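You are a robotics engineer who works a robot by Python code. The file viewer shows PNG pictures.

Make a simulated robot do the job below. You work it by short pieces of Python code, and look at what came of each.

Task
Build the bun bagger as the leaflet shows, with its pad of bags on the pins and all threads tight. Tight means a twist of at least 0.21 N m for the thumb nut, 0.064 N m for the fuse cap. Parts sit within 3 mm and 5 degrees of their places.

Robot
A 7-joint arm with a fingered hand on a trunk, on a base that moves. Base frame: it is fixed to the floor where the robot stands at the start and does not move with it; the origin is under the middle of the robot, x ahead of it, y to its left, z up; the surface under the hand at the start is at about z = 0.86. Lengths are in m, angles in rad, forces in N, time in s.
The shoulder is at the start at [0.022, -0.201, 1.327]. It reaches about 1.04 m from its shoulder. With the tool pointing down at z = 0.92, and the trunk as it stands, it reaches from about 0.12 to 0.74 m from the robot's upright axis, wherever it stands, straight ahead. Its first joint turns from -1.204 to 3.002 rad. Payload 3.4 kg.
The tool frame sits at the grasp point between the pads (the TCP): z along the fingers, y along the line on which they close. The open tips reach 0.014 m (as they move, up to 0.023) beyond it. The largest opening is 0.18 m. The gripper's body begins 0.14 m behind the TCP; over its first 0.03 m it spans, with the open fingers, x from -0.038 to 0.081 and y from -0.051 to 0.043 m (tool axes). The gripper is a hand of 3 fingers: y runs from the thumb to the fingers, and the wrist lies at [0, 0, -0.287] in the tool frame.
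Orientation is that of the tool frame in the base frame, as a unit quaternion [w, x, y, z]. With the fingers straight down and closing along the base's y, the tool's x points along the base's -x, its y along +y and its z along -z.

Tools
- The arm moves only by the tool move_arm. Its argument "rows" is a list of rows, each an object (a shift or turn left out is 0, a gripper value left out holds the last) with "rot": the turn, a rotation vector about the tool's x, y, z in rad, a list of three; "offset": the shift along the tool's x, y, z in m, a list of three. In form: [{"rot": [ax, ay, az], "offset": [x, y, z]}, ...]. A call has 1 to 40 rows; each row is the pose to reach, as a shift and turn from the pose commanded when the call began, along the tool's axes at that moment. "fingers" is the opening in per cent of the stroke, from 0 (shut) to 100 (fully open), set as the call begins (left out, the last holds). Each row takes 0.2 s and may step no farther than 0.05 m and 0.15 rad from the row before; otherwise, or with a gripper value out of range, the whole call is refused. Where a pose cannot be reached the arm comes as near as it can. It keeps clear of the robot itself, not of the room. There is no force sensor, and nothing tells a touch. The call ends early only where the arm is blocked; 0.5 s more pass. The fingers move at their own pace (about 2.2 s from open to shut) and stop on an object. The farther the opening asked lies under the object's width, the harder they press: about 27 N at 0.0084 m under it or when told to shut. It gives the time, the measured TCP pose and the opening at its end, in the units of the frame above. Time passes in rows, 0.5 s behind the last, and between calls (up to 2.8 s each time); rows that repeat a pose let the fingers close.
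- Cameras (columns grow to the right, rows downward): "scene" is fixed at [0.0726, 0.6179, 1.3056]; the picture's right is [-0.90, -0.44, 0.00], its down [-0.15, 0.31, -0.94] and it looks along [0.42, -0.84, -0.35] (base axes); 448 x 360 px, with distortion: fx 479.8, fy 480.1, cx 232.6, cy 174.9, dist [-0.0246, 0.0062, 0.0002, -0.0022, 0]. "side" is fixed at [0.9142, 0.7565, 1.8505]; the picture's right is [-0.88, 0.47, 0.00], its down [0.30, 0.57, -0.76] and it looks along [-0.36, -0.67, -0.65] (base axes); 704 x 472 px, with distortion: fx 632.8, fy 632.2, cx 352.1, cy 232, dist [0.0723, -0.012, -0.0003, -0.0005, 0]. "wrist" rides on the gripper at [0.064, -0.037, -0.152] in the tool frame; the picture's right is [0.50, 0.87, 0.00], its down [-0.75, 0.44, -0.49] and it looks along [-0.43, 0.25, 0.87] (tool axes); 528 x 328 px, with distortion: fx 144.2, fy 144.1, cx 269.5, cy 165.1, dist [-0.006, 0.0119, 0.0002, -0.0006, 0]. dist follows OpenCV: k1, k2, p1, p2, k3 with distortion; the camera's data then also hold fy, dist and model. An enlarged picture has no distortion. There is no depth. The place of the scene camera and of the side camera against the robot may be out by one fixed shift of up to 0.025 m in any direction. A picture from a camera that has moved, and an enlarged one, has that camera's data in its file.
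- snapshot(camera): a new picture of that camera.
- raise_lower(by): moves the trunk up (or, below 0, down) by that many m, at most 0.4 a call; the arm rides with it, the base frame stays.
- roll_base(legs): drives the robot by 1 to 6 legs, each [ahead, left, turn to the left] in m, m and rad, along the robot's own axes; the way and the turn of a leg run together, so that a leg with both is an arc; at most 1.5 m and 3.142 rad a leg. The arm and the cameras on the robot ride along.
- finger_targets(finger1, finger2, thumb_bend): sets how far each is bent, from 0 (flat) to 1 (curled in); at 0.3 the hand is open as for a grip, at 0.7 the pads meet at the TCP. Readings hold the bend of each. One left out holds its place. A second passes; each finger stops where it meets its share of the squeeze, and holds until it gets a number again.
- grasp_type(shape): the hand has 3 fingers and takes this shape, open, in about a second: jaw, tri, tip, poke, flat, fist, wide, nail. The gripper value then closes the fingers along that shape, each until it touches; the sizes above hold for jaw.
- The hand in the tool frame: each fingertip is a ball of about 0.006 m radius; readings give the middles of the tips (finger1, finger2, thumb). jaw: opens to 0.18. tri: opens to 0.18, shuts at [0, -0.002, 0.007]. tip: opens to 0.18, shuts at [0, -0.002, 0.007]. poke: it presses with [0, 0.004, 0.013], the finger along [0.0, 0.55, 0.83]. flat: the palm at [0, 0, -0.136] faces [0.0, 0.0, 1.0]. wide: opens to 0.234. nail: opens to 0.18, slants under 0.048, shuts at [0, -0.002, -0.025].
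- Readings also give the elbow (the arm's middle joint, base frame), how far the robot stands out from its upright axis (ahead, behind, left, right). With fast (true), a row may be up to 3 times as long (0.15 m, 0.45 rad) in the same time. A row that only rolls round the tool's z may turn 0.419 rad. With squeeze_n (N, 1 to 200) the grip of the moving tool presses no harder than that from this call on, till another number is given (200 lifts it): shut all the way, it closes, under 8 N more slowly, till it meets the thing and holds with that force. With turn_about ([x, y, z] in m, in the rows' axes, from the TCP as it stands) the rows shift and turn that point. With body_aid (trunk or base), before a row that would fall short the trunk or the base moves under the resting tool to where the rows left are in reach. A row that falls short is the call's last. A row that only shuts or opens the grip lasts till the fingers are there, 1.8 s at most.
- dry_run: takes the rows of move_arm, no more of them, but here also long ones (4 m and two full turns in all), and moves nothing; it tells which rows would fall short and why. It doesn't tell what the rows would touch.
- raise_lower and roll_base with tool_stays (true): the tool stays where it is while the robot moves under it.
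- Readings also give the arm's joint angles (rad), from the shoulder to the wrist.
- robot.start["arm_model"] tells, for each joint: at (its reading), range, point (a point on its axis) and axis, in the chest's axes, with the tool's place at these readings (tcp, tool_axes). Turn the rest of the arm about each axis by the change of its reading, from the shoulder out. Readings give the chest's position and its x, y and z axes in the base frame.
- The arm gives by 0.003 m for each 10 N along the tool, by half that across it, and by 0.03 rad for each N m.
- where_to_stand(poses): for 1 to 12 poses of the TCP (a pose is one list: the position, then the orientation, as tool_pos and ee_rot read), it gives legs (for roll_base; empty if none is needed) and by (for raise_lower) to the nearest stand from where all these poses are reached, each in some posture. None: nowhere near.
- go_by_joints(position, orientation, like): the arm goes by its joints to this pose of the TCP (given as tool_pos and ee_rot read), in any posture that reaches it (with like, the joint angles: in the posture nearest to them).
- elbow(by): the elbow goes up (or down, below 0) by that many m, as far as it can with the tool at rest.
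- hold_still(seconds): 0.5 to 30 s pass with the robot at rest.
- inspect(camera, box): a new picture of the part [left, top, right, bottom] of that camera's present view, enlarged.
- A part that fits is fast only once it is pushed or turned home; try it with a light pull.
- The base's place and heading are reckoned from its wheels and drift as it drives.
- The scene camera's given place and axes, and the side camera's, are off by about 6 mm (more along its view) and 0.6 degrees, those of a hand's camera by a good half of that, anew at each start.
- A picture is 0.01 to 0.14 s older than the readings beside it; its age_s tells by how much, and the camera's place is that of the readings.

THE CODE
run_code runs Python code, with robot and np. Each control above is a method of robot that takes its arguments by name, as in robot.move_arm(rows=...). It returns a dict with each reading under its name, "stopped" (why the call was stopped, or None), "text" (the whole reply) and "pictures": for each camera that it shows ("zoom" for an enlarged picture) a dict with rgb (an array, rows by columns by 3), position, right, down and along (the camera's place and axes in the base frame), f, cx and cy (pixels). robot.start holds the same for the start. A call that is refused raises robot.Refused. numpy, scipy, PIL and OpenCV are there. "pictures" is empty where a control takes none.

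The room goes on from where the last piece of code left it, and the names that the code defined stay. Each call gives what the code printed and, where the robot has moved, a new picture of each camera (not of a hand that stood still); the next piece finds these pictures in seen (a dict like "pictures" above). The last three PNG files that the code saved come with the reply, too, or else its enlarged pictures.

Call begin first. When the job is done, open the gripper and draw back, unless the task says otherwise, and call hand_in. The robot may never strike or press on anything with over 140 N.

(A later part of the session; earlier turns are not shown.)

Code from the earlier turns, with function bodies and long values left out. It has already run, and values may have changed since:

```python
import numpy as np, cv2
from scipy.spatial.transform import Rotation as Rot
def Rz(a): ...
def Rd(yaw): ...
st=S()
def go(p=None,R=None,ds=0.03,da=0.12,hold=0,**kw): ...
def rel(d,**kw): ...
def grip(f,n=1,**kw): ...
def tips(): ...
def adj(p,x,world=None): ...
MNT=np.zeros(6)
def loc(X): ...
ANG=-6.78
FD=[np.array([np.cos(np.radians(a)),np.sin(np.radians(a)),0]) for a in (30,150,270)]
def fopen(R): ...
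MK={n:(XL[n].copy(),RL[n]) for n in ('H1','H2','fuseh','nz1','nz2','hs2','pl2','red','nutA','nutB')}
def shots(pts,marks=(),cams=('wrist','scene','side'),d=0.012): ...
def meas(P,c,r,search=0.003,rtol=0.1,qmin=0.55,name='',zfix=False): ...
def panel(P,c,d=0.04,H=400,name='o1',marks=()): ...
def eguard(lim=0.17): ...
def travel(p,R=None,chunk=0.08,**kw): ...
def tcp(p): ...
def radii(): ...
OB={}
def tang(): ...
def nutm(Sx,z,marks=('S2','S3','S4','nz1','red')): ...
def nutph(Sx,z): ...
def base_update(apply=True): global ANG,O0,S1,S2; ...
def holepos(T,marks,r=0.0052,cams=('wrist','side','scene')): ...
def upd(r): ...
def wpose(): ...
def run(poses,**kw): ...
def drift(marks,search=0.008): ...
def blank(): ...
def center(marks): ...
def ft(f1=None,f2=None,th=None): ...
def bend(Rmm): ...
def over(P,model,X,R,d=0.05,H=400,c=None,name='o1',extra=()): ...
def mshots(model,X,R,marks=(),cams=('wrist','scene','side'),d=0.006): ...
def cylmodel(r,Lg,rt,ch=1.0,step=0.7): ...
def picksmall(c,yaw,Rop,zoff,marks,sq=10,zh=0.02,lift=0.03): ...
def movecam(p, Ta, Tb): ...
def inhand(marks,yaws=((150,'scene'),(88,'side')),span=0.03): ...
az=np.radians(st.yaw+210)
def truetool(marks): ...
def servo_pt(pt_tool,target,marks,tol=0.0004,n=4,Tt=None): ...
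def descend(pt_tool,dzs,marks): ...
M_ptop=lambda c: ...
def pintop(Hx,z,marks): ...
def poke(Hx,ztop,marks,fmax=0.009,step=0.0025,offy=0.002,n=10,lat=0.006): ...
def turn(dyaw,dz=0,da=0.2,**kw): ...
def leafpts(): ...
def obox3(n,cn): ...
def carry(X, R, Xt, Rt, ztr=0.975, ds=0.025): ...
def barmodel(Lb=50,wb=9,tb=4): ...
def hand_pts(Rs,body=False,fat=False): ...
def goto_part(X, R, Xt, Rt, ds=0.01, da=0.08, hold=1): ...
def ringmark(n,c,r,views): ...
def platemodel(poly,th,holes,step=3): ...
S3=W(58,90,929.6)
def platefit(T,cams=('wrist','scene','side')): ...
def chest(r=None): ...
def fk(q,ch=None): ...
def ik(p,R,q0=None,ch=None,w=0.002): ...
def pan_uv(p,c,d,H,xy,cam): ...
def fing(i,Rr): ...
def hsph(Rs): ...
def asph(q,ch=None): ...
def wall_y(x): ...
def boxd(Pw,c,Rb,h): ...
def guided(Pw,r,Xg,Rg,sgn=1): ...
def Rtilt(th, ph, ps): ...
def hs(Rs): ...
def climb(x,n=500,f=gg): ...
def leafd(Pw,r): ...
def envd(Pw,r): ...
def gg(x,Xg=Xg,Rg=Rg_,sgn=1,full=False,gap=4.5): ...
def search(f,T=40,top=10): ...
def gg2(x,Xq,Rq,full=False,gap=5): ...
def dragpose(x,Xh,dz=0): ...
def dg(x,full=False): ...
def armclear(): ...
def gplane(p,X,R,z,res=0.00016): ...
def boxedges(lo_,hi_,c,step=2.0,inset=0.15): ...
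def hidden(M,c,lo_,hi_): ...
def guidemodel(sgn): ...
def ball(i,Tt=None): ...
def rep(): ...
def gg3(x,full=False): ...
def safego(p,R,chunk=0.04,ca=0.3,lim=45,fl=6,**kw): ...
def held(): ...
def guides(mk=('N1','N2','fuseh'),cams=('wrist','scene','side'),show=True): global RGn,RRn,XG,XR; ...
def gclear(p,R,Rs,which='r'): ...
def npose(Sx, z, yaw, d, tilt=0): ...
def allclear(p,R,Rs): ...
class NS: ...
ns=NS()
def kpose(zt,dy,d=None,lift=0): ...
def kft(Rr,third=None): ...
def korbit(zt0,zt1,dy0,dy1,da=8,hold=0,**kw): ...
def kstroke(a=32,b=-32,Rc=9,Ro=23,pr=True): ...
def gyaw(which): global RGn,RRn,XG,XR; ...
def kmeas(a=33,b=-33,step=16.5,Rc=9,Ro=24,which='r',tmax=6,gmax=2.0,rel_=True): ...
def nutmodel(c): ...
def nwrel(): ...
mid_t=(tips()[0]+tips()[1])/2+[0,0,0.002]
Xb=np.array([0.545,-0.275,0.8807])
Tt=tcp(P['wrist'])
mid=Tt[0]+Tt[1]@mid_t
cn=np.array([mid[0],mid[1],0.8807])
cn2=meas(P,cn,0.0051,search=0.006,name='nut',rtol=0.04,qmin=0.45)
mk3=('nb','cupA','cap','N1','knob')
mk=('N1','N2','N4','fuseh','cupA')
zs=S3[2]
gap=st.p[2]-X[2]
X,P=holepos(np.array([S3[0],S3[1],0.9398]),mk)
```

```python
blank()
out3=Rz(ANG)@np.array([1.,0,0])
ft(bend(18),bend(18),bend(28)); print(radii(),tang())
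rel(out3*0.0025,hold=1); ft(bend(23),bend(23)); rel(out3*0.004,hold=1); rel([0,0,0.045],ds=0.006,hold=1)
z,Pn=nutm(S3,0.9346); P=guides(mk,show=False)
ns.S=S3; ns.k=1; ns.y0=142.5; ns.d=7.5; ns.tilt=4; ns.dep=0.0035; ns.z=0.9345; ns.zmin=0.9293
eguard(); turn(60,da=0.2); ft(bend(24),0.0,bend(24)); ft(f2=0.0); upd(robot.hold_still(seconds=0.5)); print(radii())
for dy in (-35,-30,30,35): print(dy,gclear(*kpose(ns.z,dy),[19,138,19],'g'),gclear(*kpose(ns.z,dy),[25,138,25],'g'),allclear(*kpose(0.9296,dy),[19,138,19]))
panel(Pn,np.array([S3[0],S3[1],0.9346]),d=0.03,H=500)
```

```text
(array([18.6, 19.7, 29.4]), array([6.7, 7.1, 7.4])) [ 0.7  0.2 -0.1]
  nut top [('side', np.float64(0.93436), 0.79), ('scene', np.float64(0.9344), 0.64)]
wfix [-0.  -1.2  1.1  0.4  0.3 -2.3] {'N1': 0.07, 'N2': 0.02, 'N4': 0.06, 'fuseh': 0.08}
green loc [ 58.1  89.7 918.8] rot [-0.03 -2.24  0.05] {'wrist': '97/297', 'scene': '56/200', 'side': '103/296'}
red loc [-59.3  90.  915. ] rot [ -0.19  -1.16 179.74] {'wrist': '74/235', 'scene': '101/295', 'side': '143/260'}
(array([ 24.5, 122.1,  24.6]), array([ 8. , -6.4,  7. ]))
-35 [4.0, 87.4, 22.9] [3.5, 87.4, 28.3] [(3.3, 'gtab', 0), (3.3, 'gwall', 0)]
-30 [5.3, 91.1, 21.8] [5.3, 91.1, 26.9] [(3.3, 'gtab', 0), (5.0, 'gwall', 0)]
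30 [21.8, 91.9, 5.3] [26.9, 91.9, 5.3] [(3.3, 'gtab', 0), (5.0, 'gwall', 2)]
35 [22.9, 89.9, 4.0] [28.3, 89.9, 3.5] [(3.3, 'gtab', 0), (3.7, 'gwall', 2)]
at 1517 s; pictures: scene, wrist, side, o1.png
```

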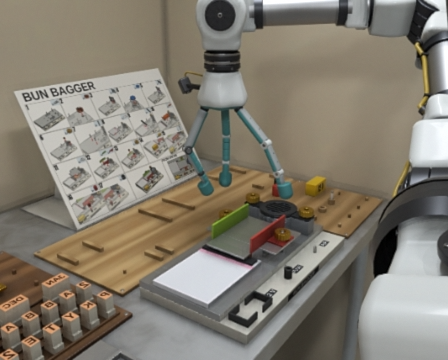

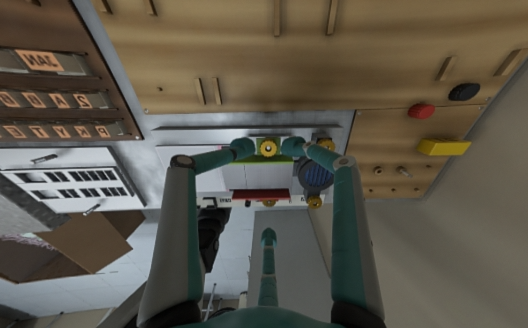

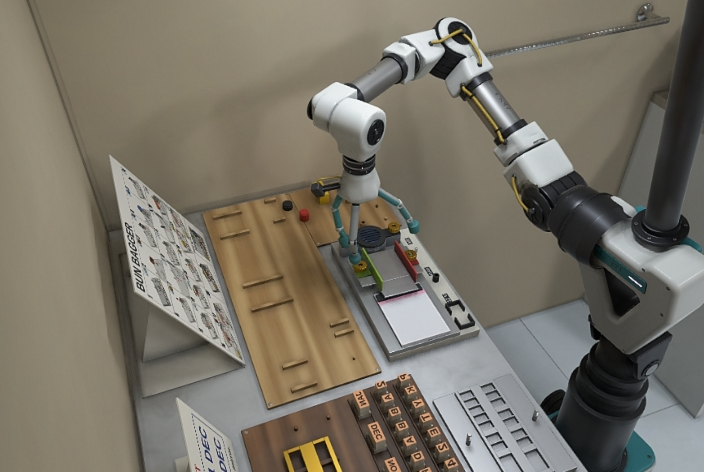

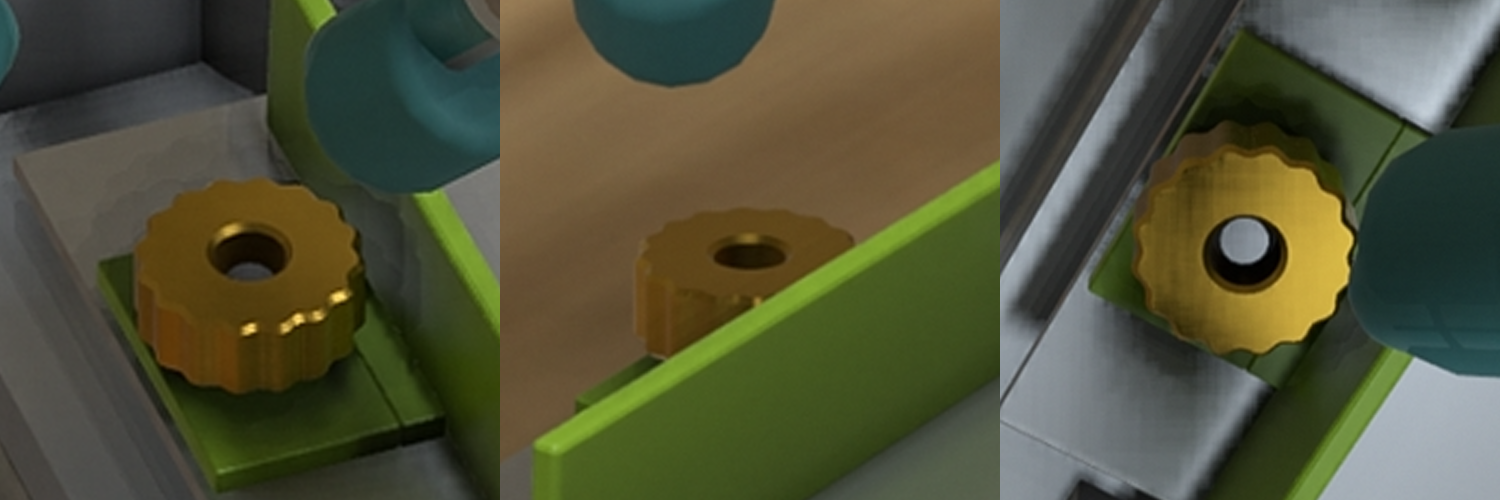

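```python
blank()
ns.tilt=6; ns.z=0.9344; MK.pop('S3',None); mk=('N1','N2','N4','fuseh','cupA')
go(*kpose(ns.z,0,lift=0.025),hold=2); center(mk); go(*kpose(ns.z,0),ds=0.004,hold=1); ns.dy=0; center(mk); go(*kpose(ns.z,0),hold=1)
tot,g=kmeas(which='g')
for i in range(6): kstroke(33,-33,Ro=24,pr=(i in (0,5)))
z,Pn=nutm(S3,ns.z); print(ns.z); P=guides(mk)
```

```text
tcp err [-0.  -0.8 -0.1]
tcp err [0.  0.  0.8]
  closed [ 21.3 137.1  18.1] [ 0.9 -0.4  0.2] lag 0.28 -> 0.22 nut 0.1
  dy 16 lag 0.45 nut 11.1 total 11.1 guide 0.05 [ 22.2 137.1  18.1] [-0.1 -0.4  0.2] [-0.3  2.5  0.3]
  dy 0 lag 0.53 nut 17.0 total 28.1 guide -0.08 [ 22.2 137.1  18.1] [-0.1 -0.4  0.2] [-0.5  1.8  0.1]
  dy -16 lag 0.42 nut 14.8 total 43.0 guide -0.06 [ 22.2 137.1  18.1] [-0.1 -0.4  0.2] [-0.4  2.8  1.5]
  dy -33 lag 0.41 nut 17.8 total 60.7 guide 0.09 [ 22.2 137.1  18.1] [-0.1 -0.4  0.2] [0.9 2.1 0.7]
  stroke [ 20.5 137.1  19.2] [ 22.1 137.1  17.4] tang [ 1.1 -0.4  0.1] err [0.3 1.4 0.2] el 0.21
  stroke [ 20.9 137.1  17.9] [ 22.3 137.1  17.9] tang [-0.  -0.4  0.3] err [1.8 2.3 1.2] el 0.21
  nut top [('side', np.float64(0.93286), 0.78), ('scene', np.float64(0.93294), 0.61)]
0.9328974226772554
wfix [-0.4 -2.   0.7 -0.1  0.1  0.5] {'N2': 0.02}
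green loc [ 58.   89.7 919. ] rot [ 0.12 -3.24  0.32] {'wrist': '75/297', 'scene': '77/200', 'side': '55/296'}
red loc [-59.2  90.3 915.3] rot [  0.28  -1.89 179.36] {'wrist': '57/155', 'scene': '100/295', 'side': '97/260'}
at 1569 s; pictures: scene, wrist, side, o1.png
```

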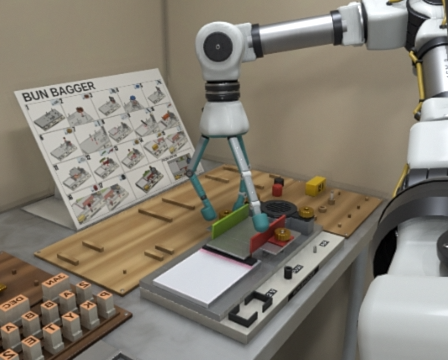

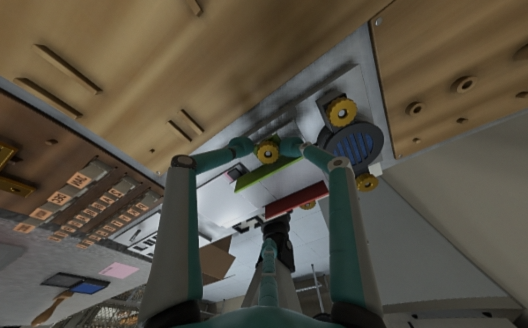

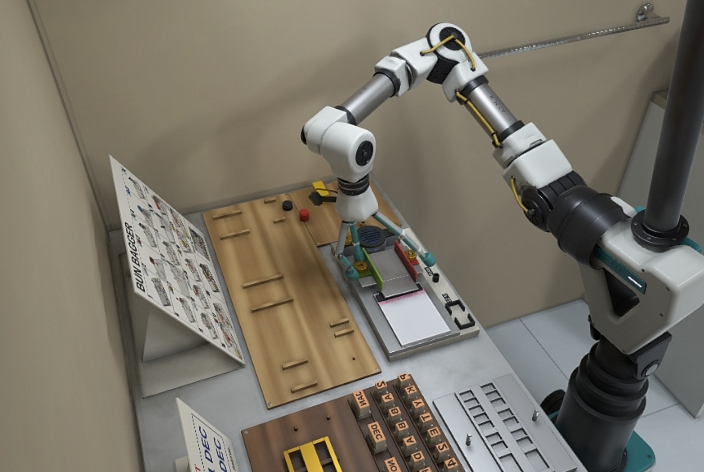

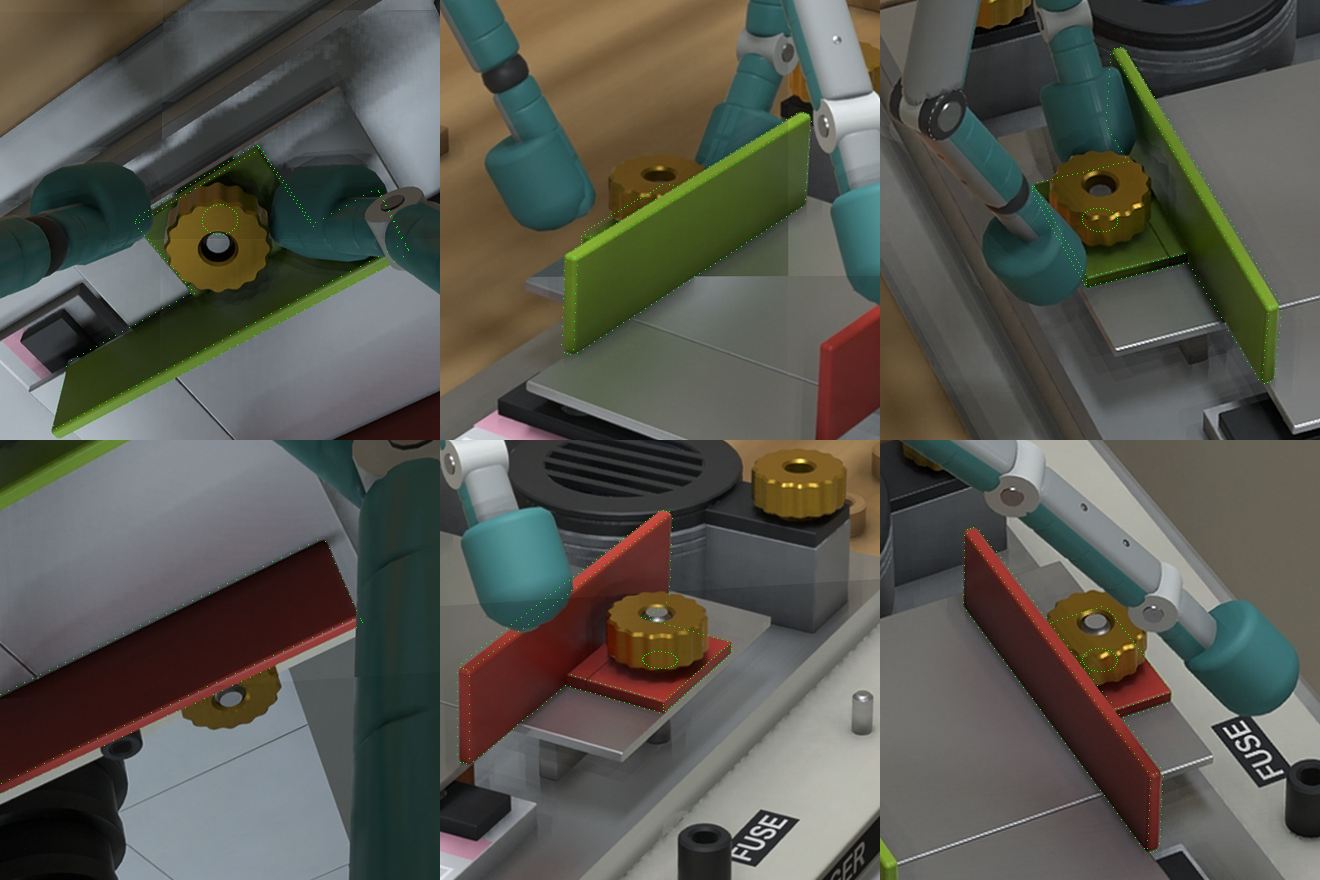

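```python
blank()
for i in range(10):
    kstroke(33,-33,Ro=24,pr=(i in (0,5,9))); g=gyaw('g'); print('  guide %.2f'%g,end='')
    if abs(g)>2.5: break
print(); z,Pn=nutm(S3,ns.z); print(ns.z); P=guides(mk)
```

```text
stroke [ 18.6 137.1  18.7] [ 20.2 137.1  18.7] tang [ 1.4 -0.4 -0.3] err [ 0.1  1.7 -0.1] el 0.21
  guide 0.08  guide 0.09  guide 0.08  guide 0.10  guide 0.05  stroke [ 20.9 137.1  19. ] [ 20.9 137.1  18.1] tang [ 0.2 -0.4  0.3] err [1.2 1.8 1.7] el 0.20
  guide 0.00  guide -0.22  guide -0.24  guide -0.20  stroke [ 20.5 137.1  19.5] [ 22.  137.1  18.6] tang [-0.1 -0.4 -0.1] err [-0.6  1.7  0.1] el 0.21
  guide 0.28
  nut top [('side', np.float64(0.93088), 0.79), ('scene', np.float64(0.93087), 0.51)]
0.930744644899478
wfix [-1.9 -1.7 -0.  -0.8 -0.2 -2.7] {'N1': 0.03, 'N2': 0.09, 'N4': 0.11}
green loc [ 57.7  89.8 916.6] rot [-0.03 -1.72  0.38] {'wrist': '92/297', 'scene': '58/200', 'side': '94/296'}
red loc [-59.3  89.9 915. ] rot [ -0.03  -0.48 178.67] {'wrist': '86/180', 'scene': '91/295', 'side': '115/263'}
at 1635 s; pictures: scene, wrist, side, o1.png
```

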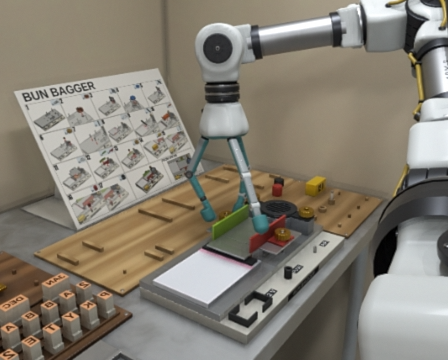

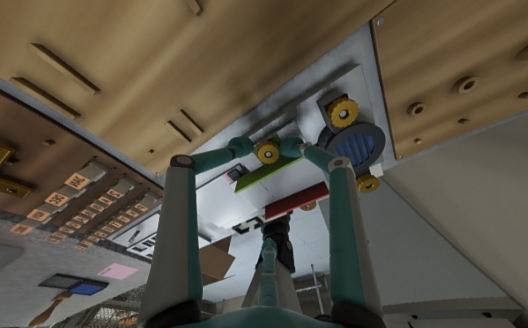

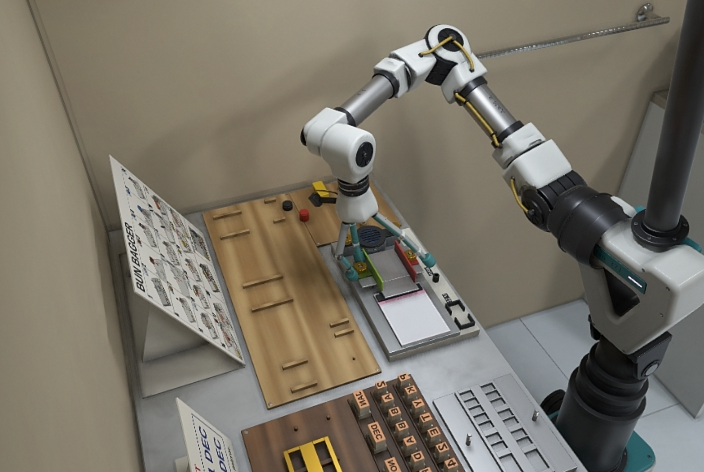

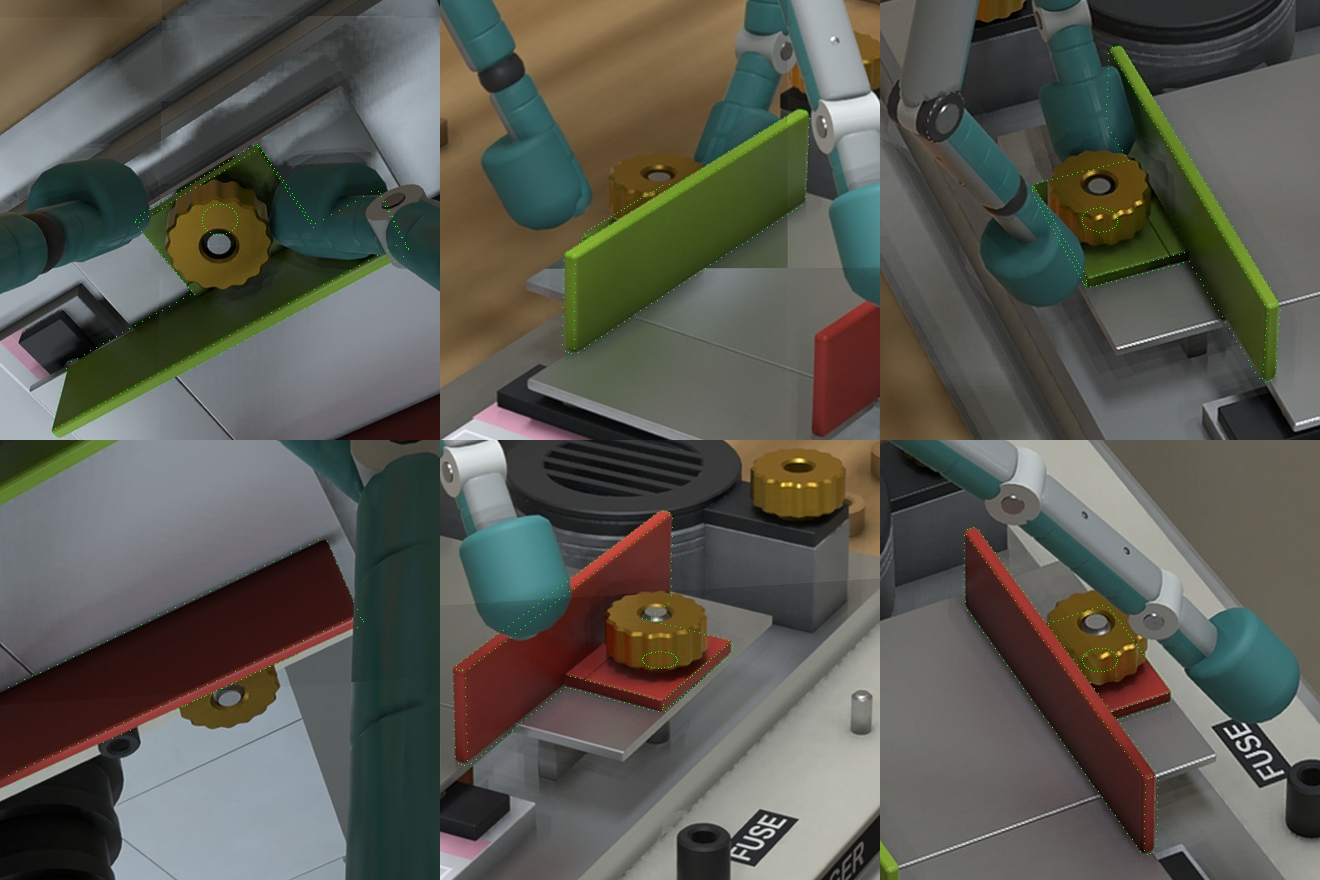

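```python
blank()
ns.z=0.93087
for i in range(5): kstroke(33,-33,Ro=24,pr=(i==4))
z,Pn=nutm(S3,ns.z); print(ns.z,gyaw('g'),gyaw('r'))
for i in range(4):
    tot,g=kmeas(step=11,which='g')
    if tot<38 or abs(g)>2: break
z,Pn=nutm(S3,ns.z); P=guides(mk)
```

```text
stroke [ 20.7 137.1  17.5] [ 21.4 137.1  16.8] tang [-0.9 -0.4  0.5] err [1.3 2.6 0.2] el 0.20
  nut top [('side', np.float64(0.92985), 0.72), ('scene', np.float64(0.92978), 0.62)]
0.9297936111111113 0.26 -1.4399999999999977
  closed [ 21.2 137.1  18.2] [ 2.3 -0.4  0.8] lag 0.05 -> -0.06 nut 0.8
  dy 22 lag 0.56 nut 5.2 total 6.0 guide 0.31 [ 21.3 137.1  18.2] [ 0.8 -0.4  0.8] [1.4 2.1 0.8]
  dy 11 lag 0.30 nut 11.6 total 17.6 guide 0.33 [ 21.3 137.1  18.2] [ 0.8 -0.4  0.8] [1.3 2.7 1. ]
  dy 0 lag 0.44 nut 9.2 total 26.8 guide 0.25 [ 21.8 137.1  18.2] [ 0.1 -0.4  0.8] [ 1.3  3.5 -0.2]
  dy -11 lag 0.41 nut 9.9 total 36.7 guide 0.19 [ 21.8 137.1  16.3] [ 0.1 -0.4 -0.4] [1.  1.9 1.8]
  dy -22 lag 0.40 nut 11.6 total 48.4 guide 0.19 [ 21.8 137.1  16.3] [ 0.1 -0.4 -0.4] [2.1 1.2 0.9]
  dy -33 lag 0.50 nut 9.9 total 58.3 guide 0.23 [ 21.8 137.1  16.3] [ 0.1 -0.4 -0.4] [2.  2.1 0.6]
  closed [ 19.9 137.1  19.4] [ 1.1 -0.4 -0.5] lag 0.09 -> 0.12 nut -1.1
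  dy 22 lag 0.37 nut 7.0 total 5.9 guide 0.55 [ 20.7 137.1  18.5] [ 0.5 -0.4 -0.2] [1.1 3.5 1. ]
  dy 11 lag 0.44 nut 11.5 total 17.4 guide 0.24 [ 20.7 137.1  18.5] [ 0.5 -0.4 -0.2] [1.  1.4 0.1]
  dy 0 lag 0.48 nut 10.6 total 27.9 guide 0.18 [ 20.7 137.1  18.5] [ 0.5 -0.4 -0.2] [ 0.6  1.7 -0.4]
  dy -11 lag 0.57 nut 9.1 total 37.1 guide 0.16 [ 22.3 137.1  18.5] [ 0.3 -0.4 -0.2] [1.7 1.8 0.2]
  dy -22 lag 0.41 nut 9.3 total 46.3 guide 0.14 [ 22.3 137.1  18.5] [ 0.3 -0.4 -0.2] [1.  2.3 0.5]
  dy -33 lag 0.39 nut 9.2 total 55.5 guide 0.26 [ 22.  137.1  17.5] [-1.8 -0.4  0.3] [0.8 1.  0.5]
  closed [ 20.  137.1  19.1] [ 1.2 -0.4 -0.9] lag 0.29 -> 0.21 nut 0.4
  dy 22 lag 0.49 nut 0.6 total 1.0 guide 0.15 [ 21.4 137.1  19.1] [ 0.8 -0.4 -0.9] [-0.2  3.7  0.5]
  dy 11 lag 0.38 nut 0.8 total 1.7 guide 0.20 [ 22.1 137.1  18.4] [-1.5 -0.4  0.4] [0.1 3.9 0.4]
  nut top []
wfix [-1.1 -1.3 -1.   0.  -0.3 -2.9] {'N2': 0.1, 'fuseh': 0.08, 'cupA': 0.05}
green loc [ 58.3  89.2 915.8] rot [-0.13 -2.58  0.2 ] {'wrist': '77/265', 'scene': '105/200', 'side': '65/296'}
red loc [-59.4  89.9 915.3] rot [ -0.17   0.56 178.56] {'wrist': '72/155', 'scene': '119/295', 'side': '131/263'}
at 1695 s; pictures: scene, wrist, side, o1.png
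```

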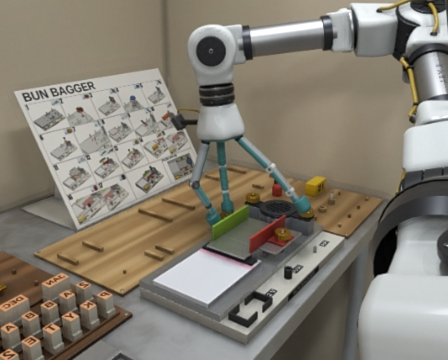

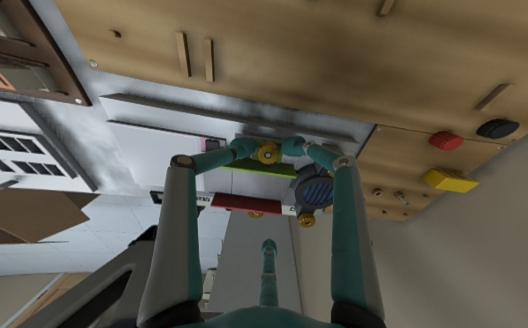

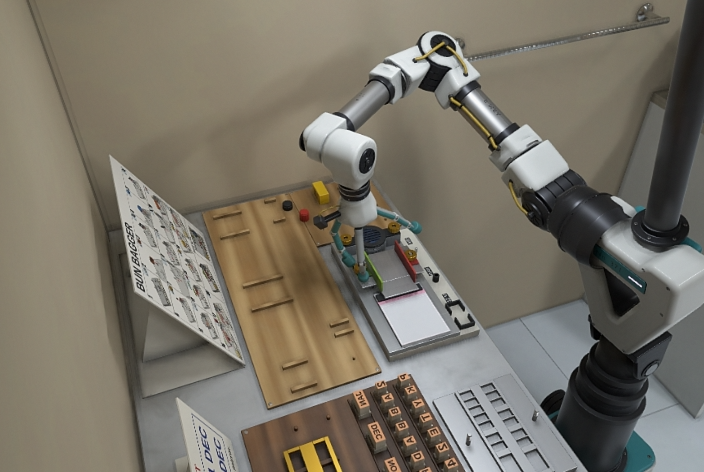

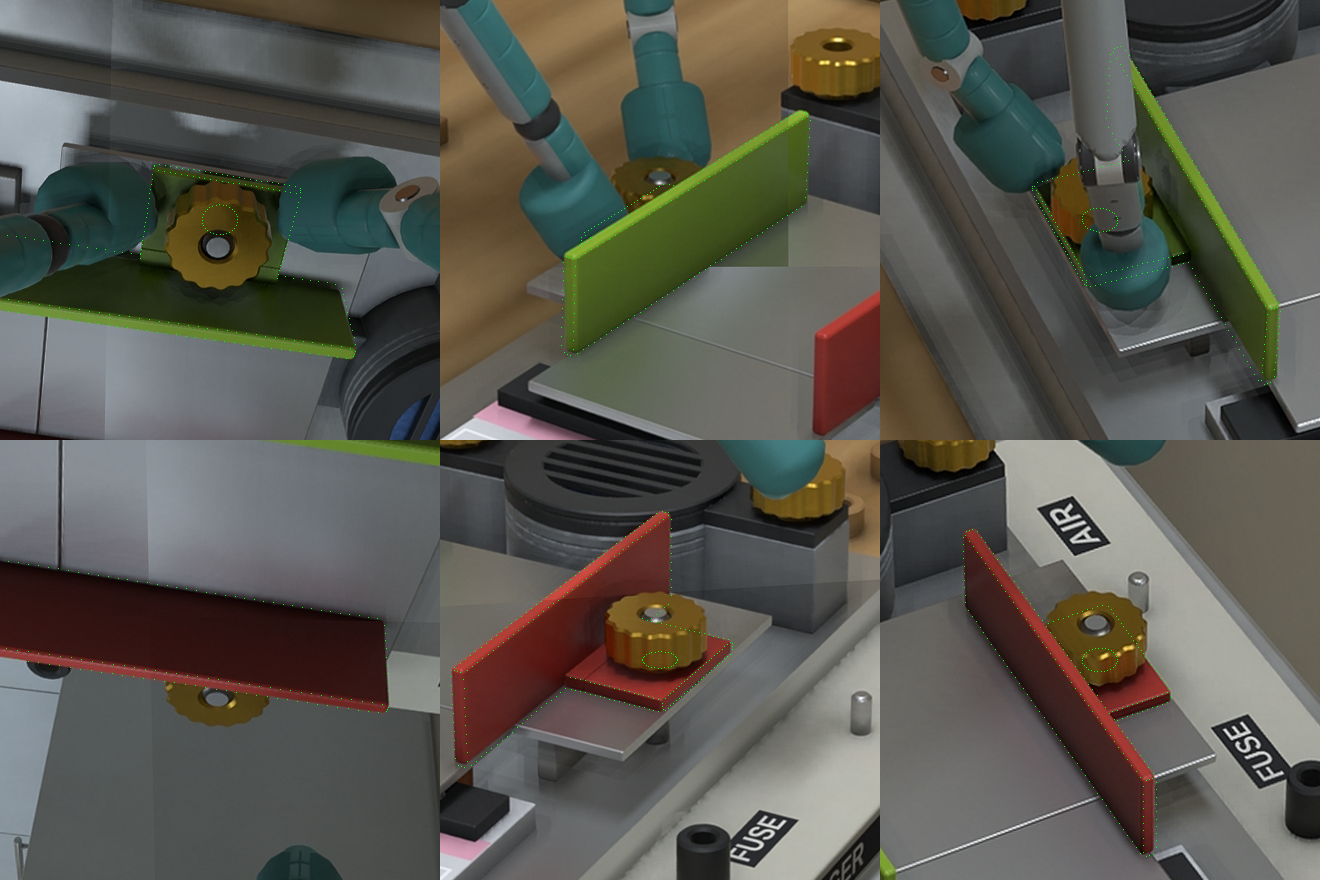

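```python
blank()
ns.z=0.9293; korbit(ns.z,ns.z,ns.dy,0,hold=1); center(mk); go(*kpose(ns.z,0),hold=1)
upd(robot.move_arm(rows=[{}],squeeze_n=30)); ns.d=8.5; ns.dep=0.0045; go(*kpose(ns.z,0),hold=1)
tot,g=kmeas(30,-30,step=7.5,Rc=3,which='g',tmax=6)
```

```text
tcp err [ 1.1 -0.3  0. ]
  closed [ 19.1 137.1  18.3] [ 2.7 -0.4  0. ] lag -0.00 -> 0.02 nut -0.2
  dy 22 lag 0.34 nut 0.8 total 0.7 guide 0.08 [ 20.2 137.1  18.3] [ 1.  -0.4  0. ] [0.5 2.9 1.6]
  dy 15 lag 0.64 nut 5.0 total 5.6 guide 0.28 [ 20.2 137.1  18.3] [ 1.  -0.4  0. ] [-0.2  2.8  2. ]
  dy 8 lag 0.71 nut 7.7 total 13.4 guide 0.19 [ 20.2 137.1  18.3] [ 1.  -0.4  0. ] [-0.5  2.7  1. ]
  dy 0 lag 0.60 nut 5.2 total 18.5 guide -0.00 [ 22.  137.1  18.3] [ 0.2 -0.4  0. ] [0.7 2.7 1.9]
  dy -8 lag 0.77 nut 4.6 total 23.1 guide -0.05 [ 22.3 137.1  18.3] [-1.6 -0.4  0. ] [-1.1  2.4  1.7]
  dy -15 lag 0.26 nut 3.0 total 26.1 guide -0.11 [ 21.6 137.1  18.3] [-0.9 -0.4  0. ] [1.4 1.7 1.5]
  dy -22 lag 0.51 nut 0.2 total 26.3 guide -0.13 [ 22.5 137.1  18.3] [-4.2 -0.4  0. ] [1.4 2.  1. ]
  dy -30 lag 0.44 nut 0.8 total 27.1 guide -0.29 [ 23.  137.1  16.7] [-4.6 -0.4 -0.4] [0.2 2.5 0.8]
at 1707 s; pictures: scene, wrist, side
```

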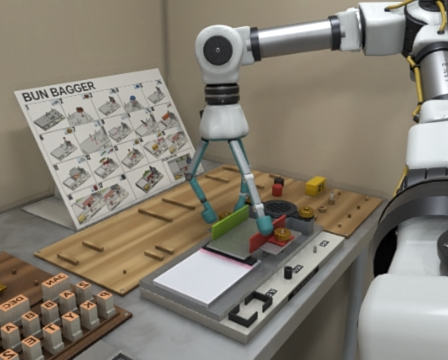

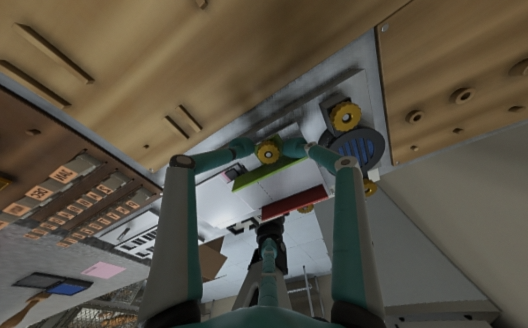

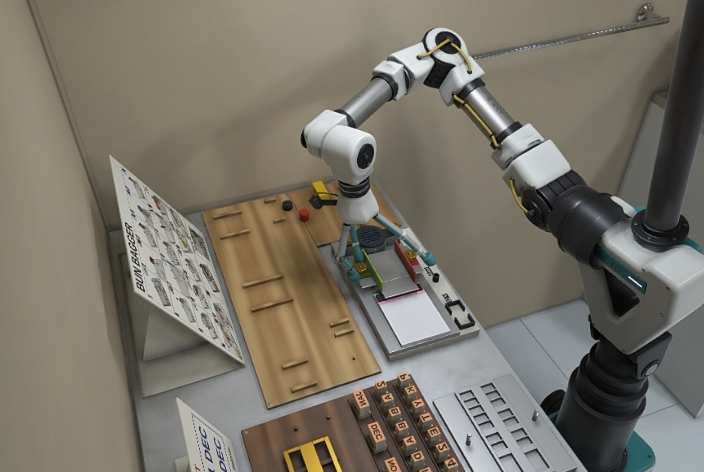

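```python
blank()
korbit(ns.z,ns.z,ns.dy,0); rel([0,0,0.05],ds=0.008,hold=1); grip(fopen(0.024),n=8)
z,Pn=nutm(S3,0.9292); P=guides(mk)
def tpose(Sx,zt,y0,k,dy,d,tilt,dep,lift=0):
    # finger k points outward; the hand leans outward by tilt (fixed in the world) and turns by dy about the stud
    f=FD[k]; Rb=Rd(y0)@Rot.from_rotvec(np.cross([0,0,1.],f)*np.radians(-tilt)).as_matrix()
    p=np.array([0,0,zt-dep+lift])+Rd(y0)@f*(-9+d*0.87)/1000+Rb@(f*(9-d*0.0)/1000-[0,0,0.009])
    Q=Rz(dy); return np.array([Sx[0],Sx[1],0])+Q@p,Q@Rb
def contactR(p,R,Sx,rc=17.5):
    out=[]
    for i in range(3):
        Rs=np.arange(2,35,0.1); B=p+(FD[i][None]*Rs[:,None]+[0,0,9])@R.T/1000; rr=np.hypot(B[:,0]-Sx[0],B[:,1]-Sx[1])*1000; j=np.argmin(np.abs(rr-rc)+100*(np.gradient(rr)<0)); out.append((Rs[j],B[j]))
    return out
for k,y0 in ((2,82.5),(1,-37.5),(0,202.5)):
    for tilt in (10,16):
        for d in (0,3,5):
            row=[]
            for dy in (10,0,-10):
                p_,R_=tpose(S3,0.9292,y0,k,dy,d,tilt,0.002); c_=contactR(p_,R_,S3); Rs=[c[0] for c in c_]; row.append((min(gclear(p_,R_,Rs,'g')),min(gclear(p_,R_,np.array(Rs)+4,'g'))))
                if dy==0: az=[round((np.degrees(np.arctan2(c[1][1]-S3[1],c[1][0]-S3[0]))-ANG+180)%360-180) for c in c_]; zz=[round(c[1][2]*1000,1) for c in c_]; R0s=np.round(Rs,1)
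            print(k,tilt,d,az,zz,R0s,row)
```

```text
nut top [('side', np.float64(0.92951), 0.64), ('scene', np.float64(0.92939), 0.56)]
wfix [-0.7 -1.2  0.9  0.1 -0.4 -1.8] {'N1': 0.05, 'N2': 0.08, 'fuseh': 0.04, 'cupA': 0.04}
green loc [ 58.4  89.5 915.6] rot [-0.02 -2.25 -0.07] {'wrist': '74/266', 'scene': '96/199', 'side': '97/296'}
red loc [-59.3  89.9 915.2] rot [ -0.11   0.34 178.59] {'wrist': '56/188', 'scene': '117/295', 'side': '135/263'}
2 10 0 [-120, 120, 0] [np.float64(927.2), np.float64(927.2), np.float64(922.5)] [17.5 17.5 17.9] [(-4.6, -6.4), (-0.8, -2.2), (-4.5, -6.3)]
2 10 3 [-113, 113, 0] [np.float64(927.3), np.float64(927.3), np.float64(923.0)] [18.7 18.7 15.3] [(-3.1, -4.5), (1.2, -0.3), (-3.0, -4.4)]
2 10 5 [-108, 108, 0] [np.float64(927.3), np.float64(927.3), np.float64(923.3)] [19.3 19.3 13.5] [(-1.8, -3.3), (2.7, 1.1), (-1.8, -3.2)]
2 16 0 [-120, 120, 0] [np.float64(927.1), np.float64(927.1), np.float64(919.6)] [17.5 17.5 18.6] [(-3.4, -5.2), (0.6, -0.8), (-3.3, -5.2)]
2 16 3 [-113, 113, 0] [np.float64(927.3), np.float64(927.3), np.float64(920.3)] [18.7 18.7 15.9] [(-1.7, -3.4), (2.7, 1.3), (-1.6, -3.3)]
2 16 5 [-107, 108, 0] [np.float64(927.4), np.float64(927.4), np.float64(920.9)] [19.3 19.3 14. ] [(-0.4, -2.0), (4.2, 2.8), (-0.3, -1.9)]
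1 10 0 [120, 0, -120] [np.float64(927.2), np.float64(922.5), np.float64(927.2)] [17.5 17.9 17.5] [(-4.6, -6.4), (-0.8, -2.2), (-1.6, -3.5)]
1 10 3 [113, 0, -113] [np.float64(927.3), np.float64(923.0), np.float64(927.3)] [18.7 15.3 18.7] [(-3.1, -4.5), (1.2, -0.3), (0.3, -1.7)]
1 10 5 [108, 0, -108] [np.float64(927.3), np.float64(923.3), np.float64(927.3)] [19.3 13.5 19.3] [(-1.8, -3.3), (2.7, 1.1), (1.6, -0.4)]
1 16 0 [120, 0, -120] [np.float64(927.1), np.float64(919.6), np.float64(927.1)] [17.5 18.6 17.5] [(-3.4, -5.2), (0.6, -0.8), (-0.2, -2.5)]
1 16 3 [113, 0, -113] [np.float64(927.3), np.float64(920.3), np.float64(927.3)] [18.7 15.9 18.7] [(-1.7, -3.4), (2.7, 1.3), (1.6, -0.6)]
1 16 5 [108, 0, -107] [np.float64(927.4), np.float64(920.9), np.float64(927.4)] [19.3 14.  19.3] [(-0.4, -2.0), (4.2, 2.8), (3.0, 0.8)]
0 10 0 [0, -120, 120] [np.float64(922.5), np.float64(927.2), np.float64(927.2)] [17.9 17.5 17.5] [(-1.6, -3.5), (-0.7, -2.1), (-4.5, -6.3)]
0 10 3 [0, -113, 113] [np.float64(923.0), np.float64(927.3), np.float64(927.3)] [15.3 18.7 18.7] [(0.2, -1.8), (1.3, -0.2), (-3.0, -4.4)]
0 10 5 [0, -108, 108] [np.float64(923.3), np.float64(927.3), np.float64(927.3)] [13.5 19.3 19.3] [(1.5, -0.5), (2.8, 1.2), (-1.8, -3.2)]
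0 16 0 [0, -120, 120] [np.float64(919.6), np.float64(927.1), np.float64(927.1)] [18.6 17.5 17.5] [(-0.3, -2.6), (0.7, -0.7), (-3.3, -5.2)]
0 16 3 [0, -113, 113] [np.float64(920.3), np.float64(927.3), np.float64(927.3)] [15.9 18.7 18.7] [(1.6, -0.7), (2.8, 1.4), (-1.6, -3.3)]
0 16 5 [0, -107, 108] [np.float64(920.9), np.float64(927.4), np.float64(927.4)] [14.  19.3 19.3] [(2.9, 0.7), (4.3, 2.9), (-0.3, -1.9)]
at 1714 s; pictures: scene, wrist, side, o1.png
```

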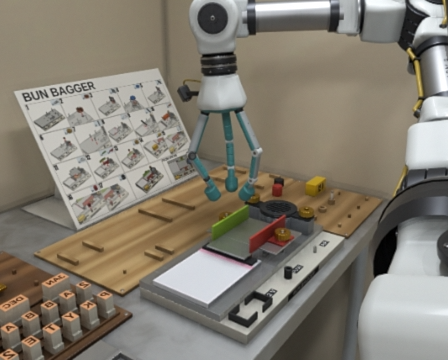

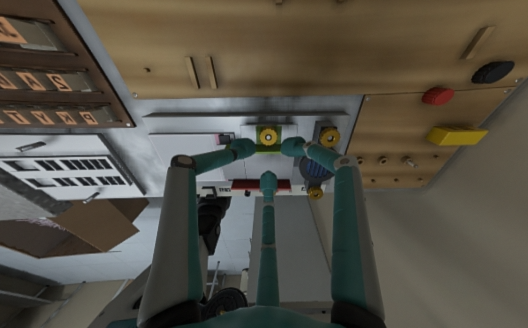

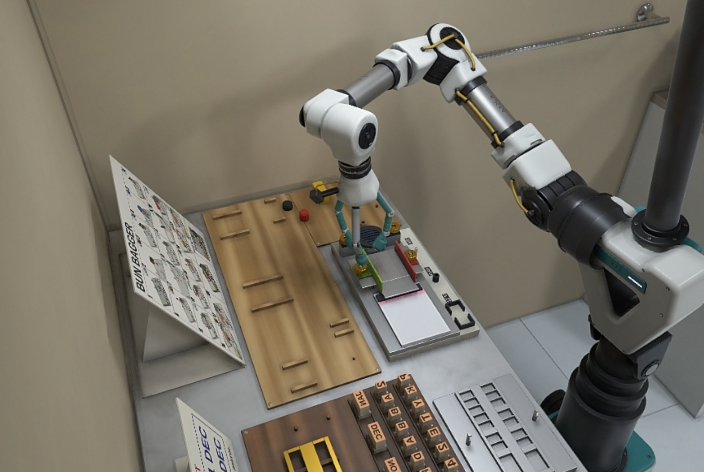

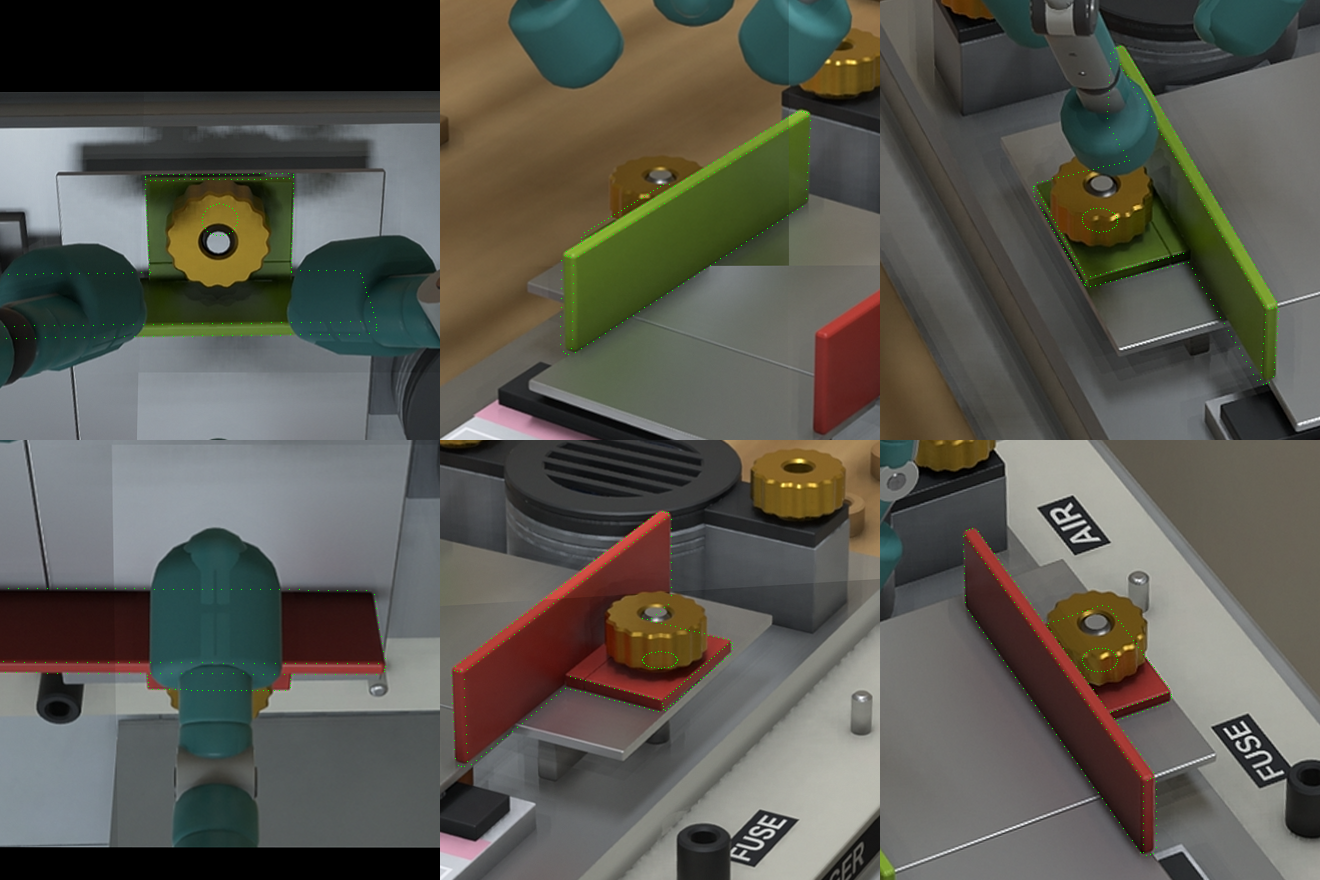

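```python
blank()
base_update(apply=False)
ts=NS(); ts.S=S3; ts.z=0.9294; ts.y0=82.5; ts.k=2; ts.d=5; ts.tilt=16; ts.dep=0.0025; ts.which='g'; ts.dy=0
def tp(dy,lift=0): return tpose(ts.S,ts.z,ts.y0,ts.k,dy,ts.d,ts.tilt,ts.dep,lift)
def tgo(dy,da=2.6,hold=0):
    n=max(1,int(np.ceil(abs(dy-ts.dy)/da))); run([tp(ts.dy+(dy-ts.dy)*i/n) for i in range(1,n+1)]+[tp(dy)]*hold); ts.dy=dy; st.yaw=ts.y0+dy
def lagz():
    Tt=tcp(adj(wpose(),MNT)); return [round(float(np.degrees(Rot.from_matrix(Rm@st.R.T).as_rotvec()@-st.R[:,2])),2) for Rm in (Tt[1],st.mR)]
def tstroke(a=4,b=-16,step=4,sq=27,tmax=5.5,gmax=2.5):
    tgo(a); prev=nutph(ts.S,ts.z); g0=gyaw(ts.which); l0=lagz(); grip(0,n=5,squeeze_n=sq); ph=nutph(ts.S,ts.z); tot=(prev-ph+11)%22.5-11; prev=ph
    print('  closed',radii()[0],tang(),'lag',l0,lagz(),'nut %.1f'%tot,'guide %.2f'%g0,np.round((st.mp-st.p)*1000,1))
    while ts.dy>b+1e-6:
        tgo(max(b,ts.dy-step)); ph=nutph(ts.S,ts.z); d=(prev-ph+8)%22.5-8; tot+=d; prev=ph; g=gyaw(ts.which)
        print('  dy %.0f lag %s nut %.1f total %.1f guide %.2f'%(ts.dy,lagz(),d,tot,g),radii()[0],tang(),np.round((st.mp-st.p)*1000,1))
        if np.abs(tang()).max()>tmax or abs(g)>gmax or np.linalg.norm((st.mp-st.p)[:2])>0.005: break
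    return tot
def trelease():
    grip(fopen(0.0185),n=2); tgo(0); grip(fopen(0.023),n=1); print('  open',radii()[0],tang(),'guide %.2f'%gyaw(ts.which))
eguard(); turn(82.5-st.yaw,da=0.2); grip(fopen(0.023),n=1)
go(*tp(0,0.028),ds=0.01,da=0.08,hold=2); center(mk); go(*tp(0,0.012),ds=0.004,hold=1); center(mk); go(*tp(0),ds=0.003,hold=1)
P=shots([S3],mk,('wrist','scene','side'),d=0.03); Tt=tcp(P['wrist']); print([loc(ball(i,Tt)) for i in range(3)],gyaw('g'))
panel(P,np.array([S3[0],S3[1],0.929]),d=0.04,H=520)
```

```text
base: shift mm [-3.6  -0.16] turn -0.756 n 8 res 0.38
tcp err [ 0.6  0.8 -0.8]
tcp err [ 0.2 -0.8  0.5]
wfix [ 0.1 -2.1  0.5 -0.   0.1 -1.5] {'N1': 0.06, 'N2': 0.04}
[array([ 52. ,  70.5, 926.5]), array([ 52. , 110.9, 927.7]), array([ 84.6,  90.5, 918.3])] 0.23
at 1721 s; pictures: scene, wrist, side, o1.png
```

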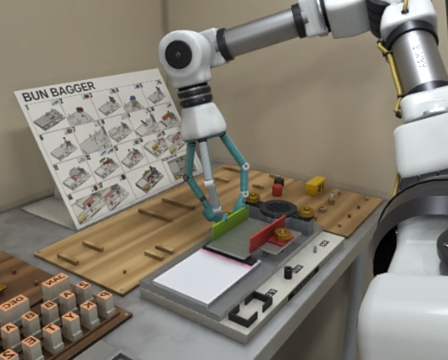

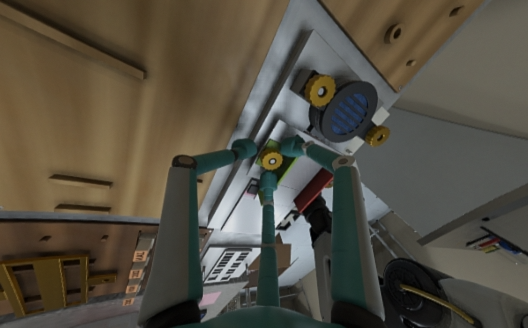

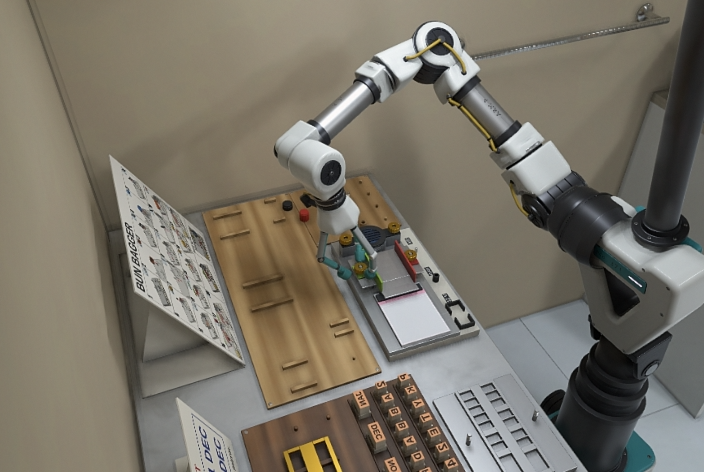

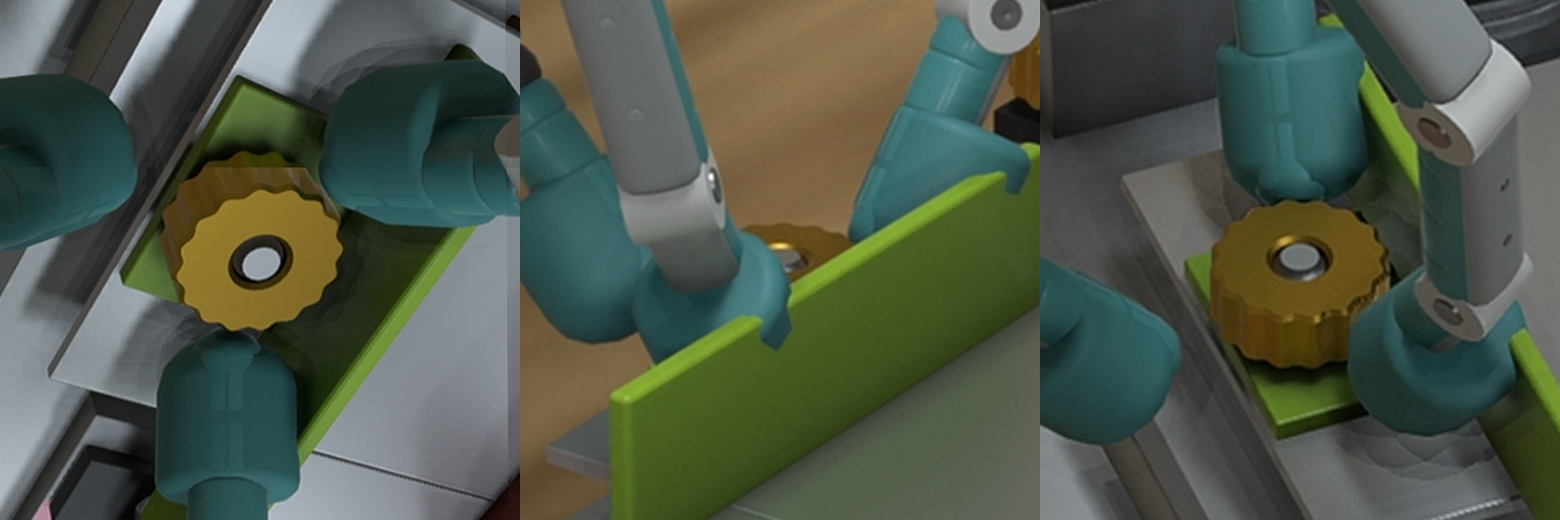

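```python
blank()
tot=tstroke(4,-20)
P=shots([S3],(),('wrist','scene','side'),d=0.03); panel(P,np.array([S3[0],S3[1],0.929]),d=0.04,H=520)
trelease()
```

```text
closed [17.  19.9 10.9] [-1.3 -0.1  0.3] lag [-0.03, 0.08] [-0.06, -0.02] nut 0.9 guide 0.02 [ 0.  -0.  -0.6]
  dy 0 lag [0.27, 0.21] nut 0.5 total 1.4 guide -0.11 [17.  20.  10.9] [-1.3 -1.2  0.3] [ 0.3  0.1 -0.9]
  dy -4 lag [-0.22, -0.26] nut 1.4 total 2.8 guide -0.10 [ 7.1 11.7  5.6] [-6.9 11.7 -0.3] [ 4.6 -3.  -1. ]
  open [24.3 23.9 24.1] [ 0.4 -1.3 -0.1] guide 0.23
at 1729 s; pictures: scene, wrist, side, o1.png
```

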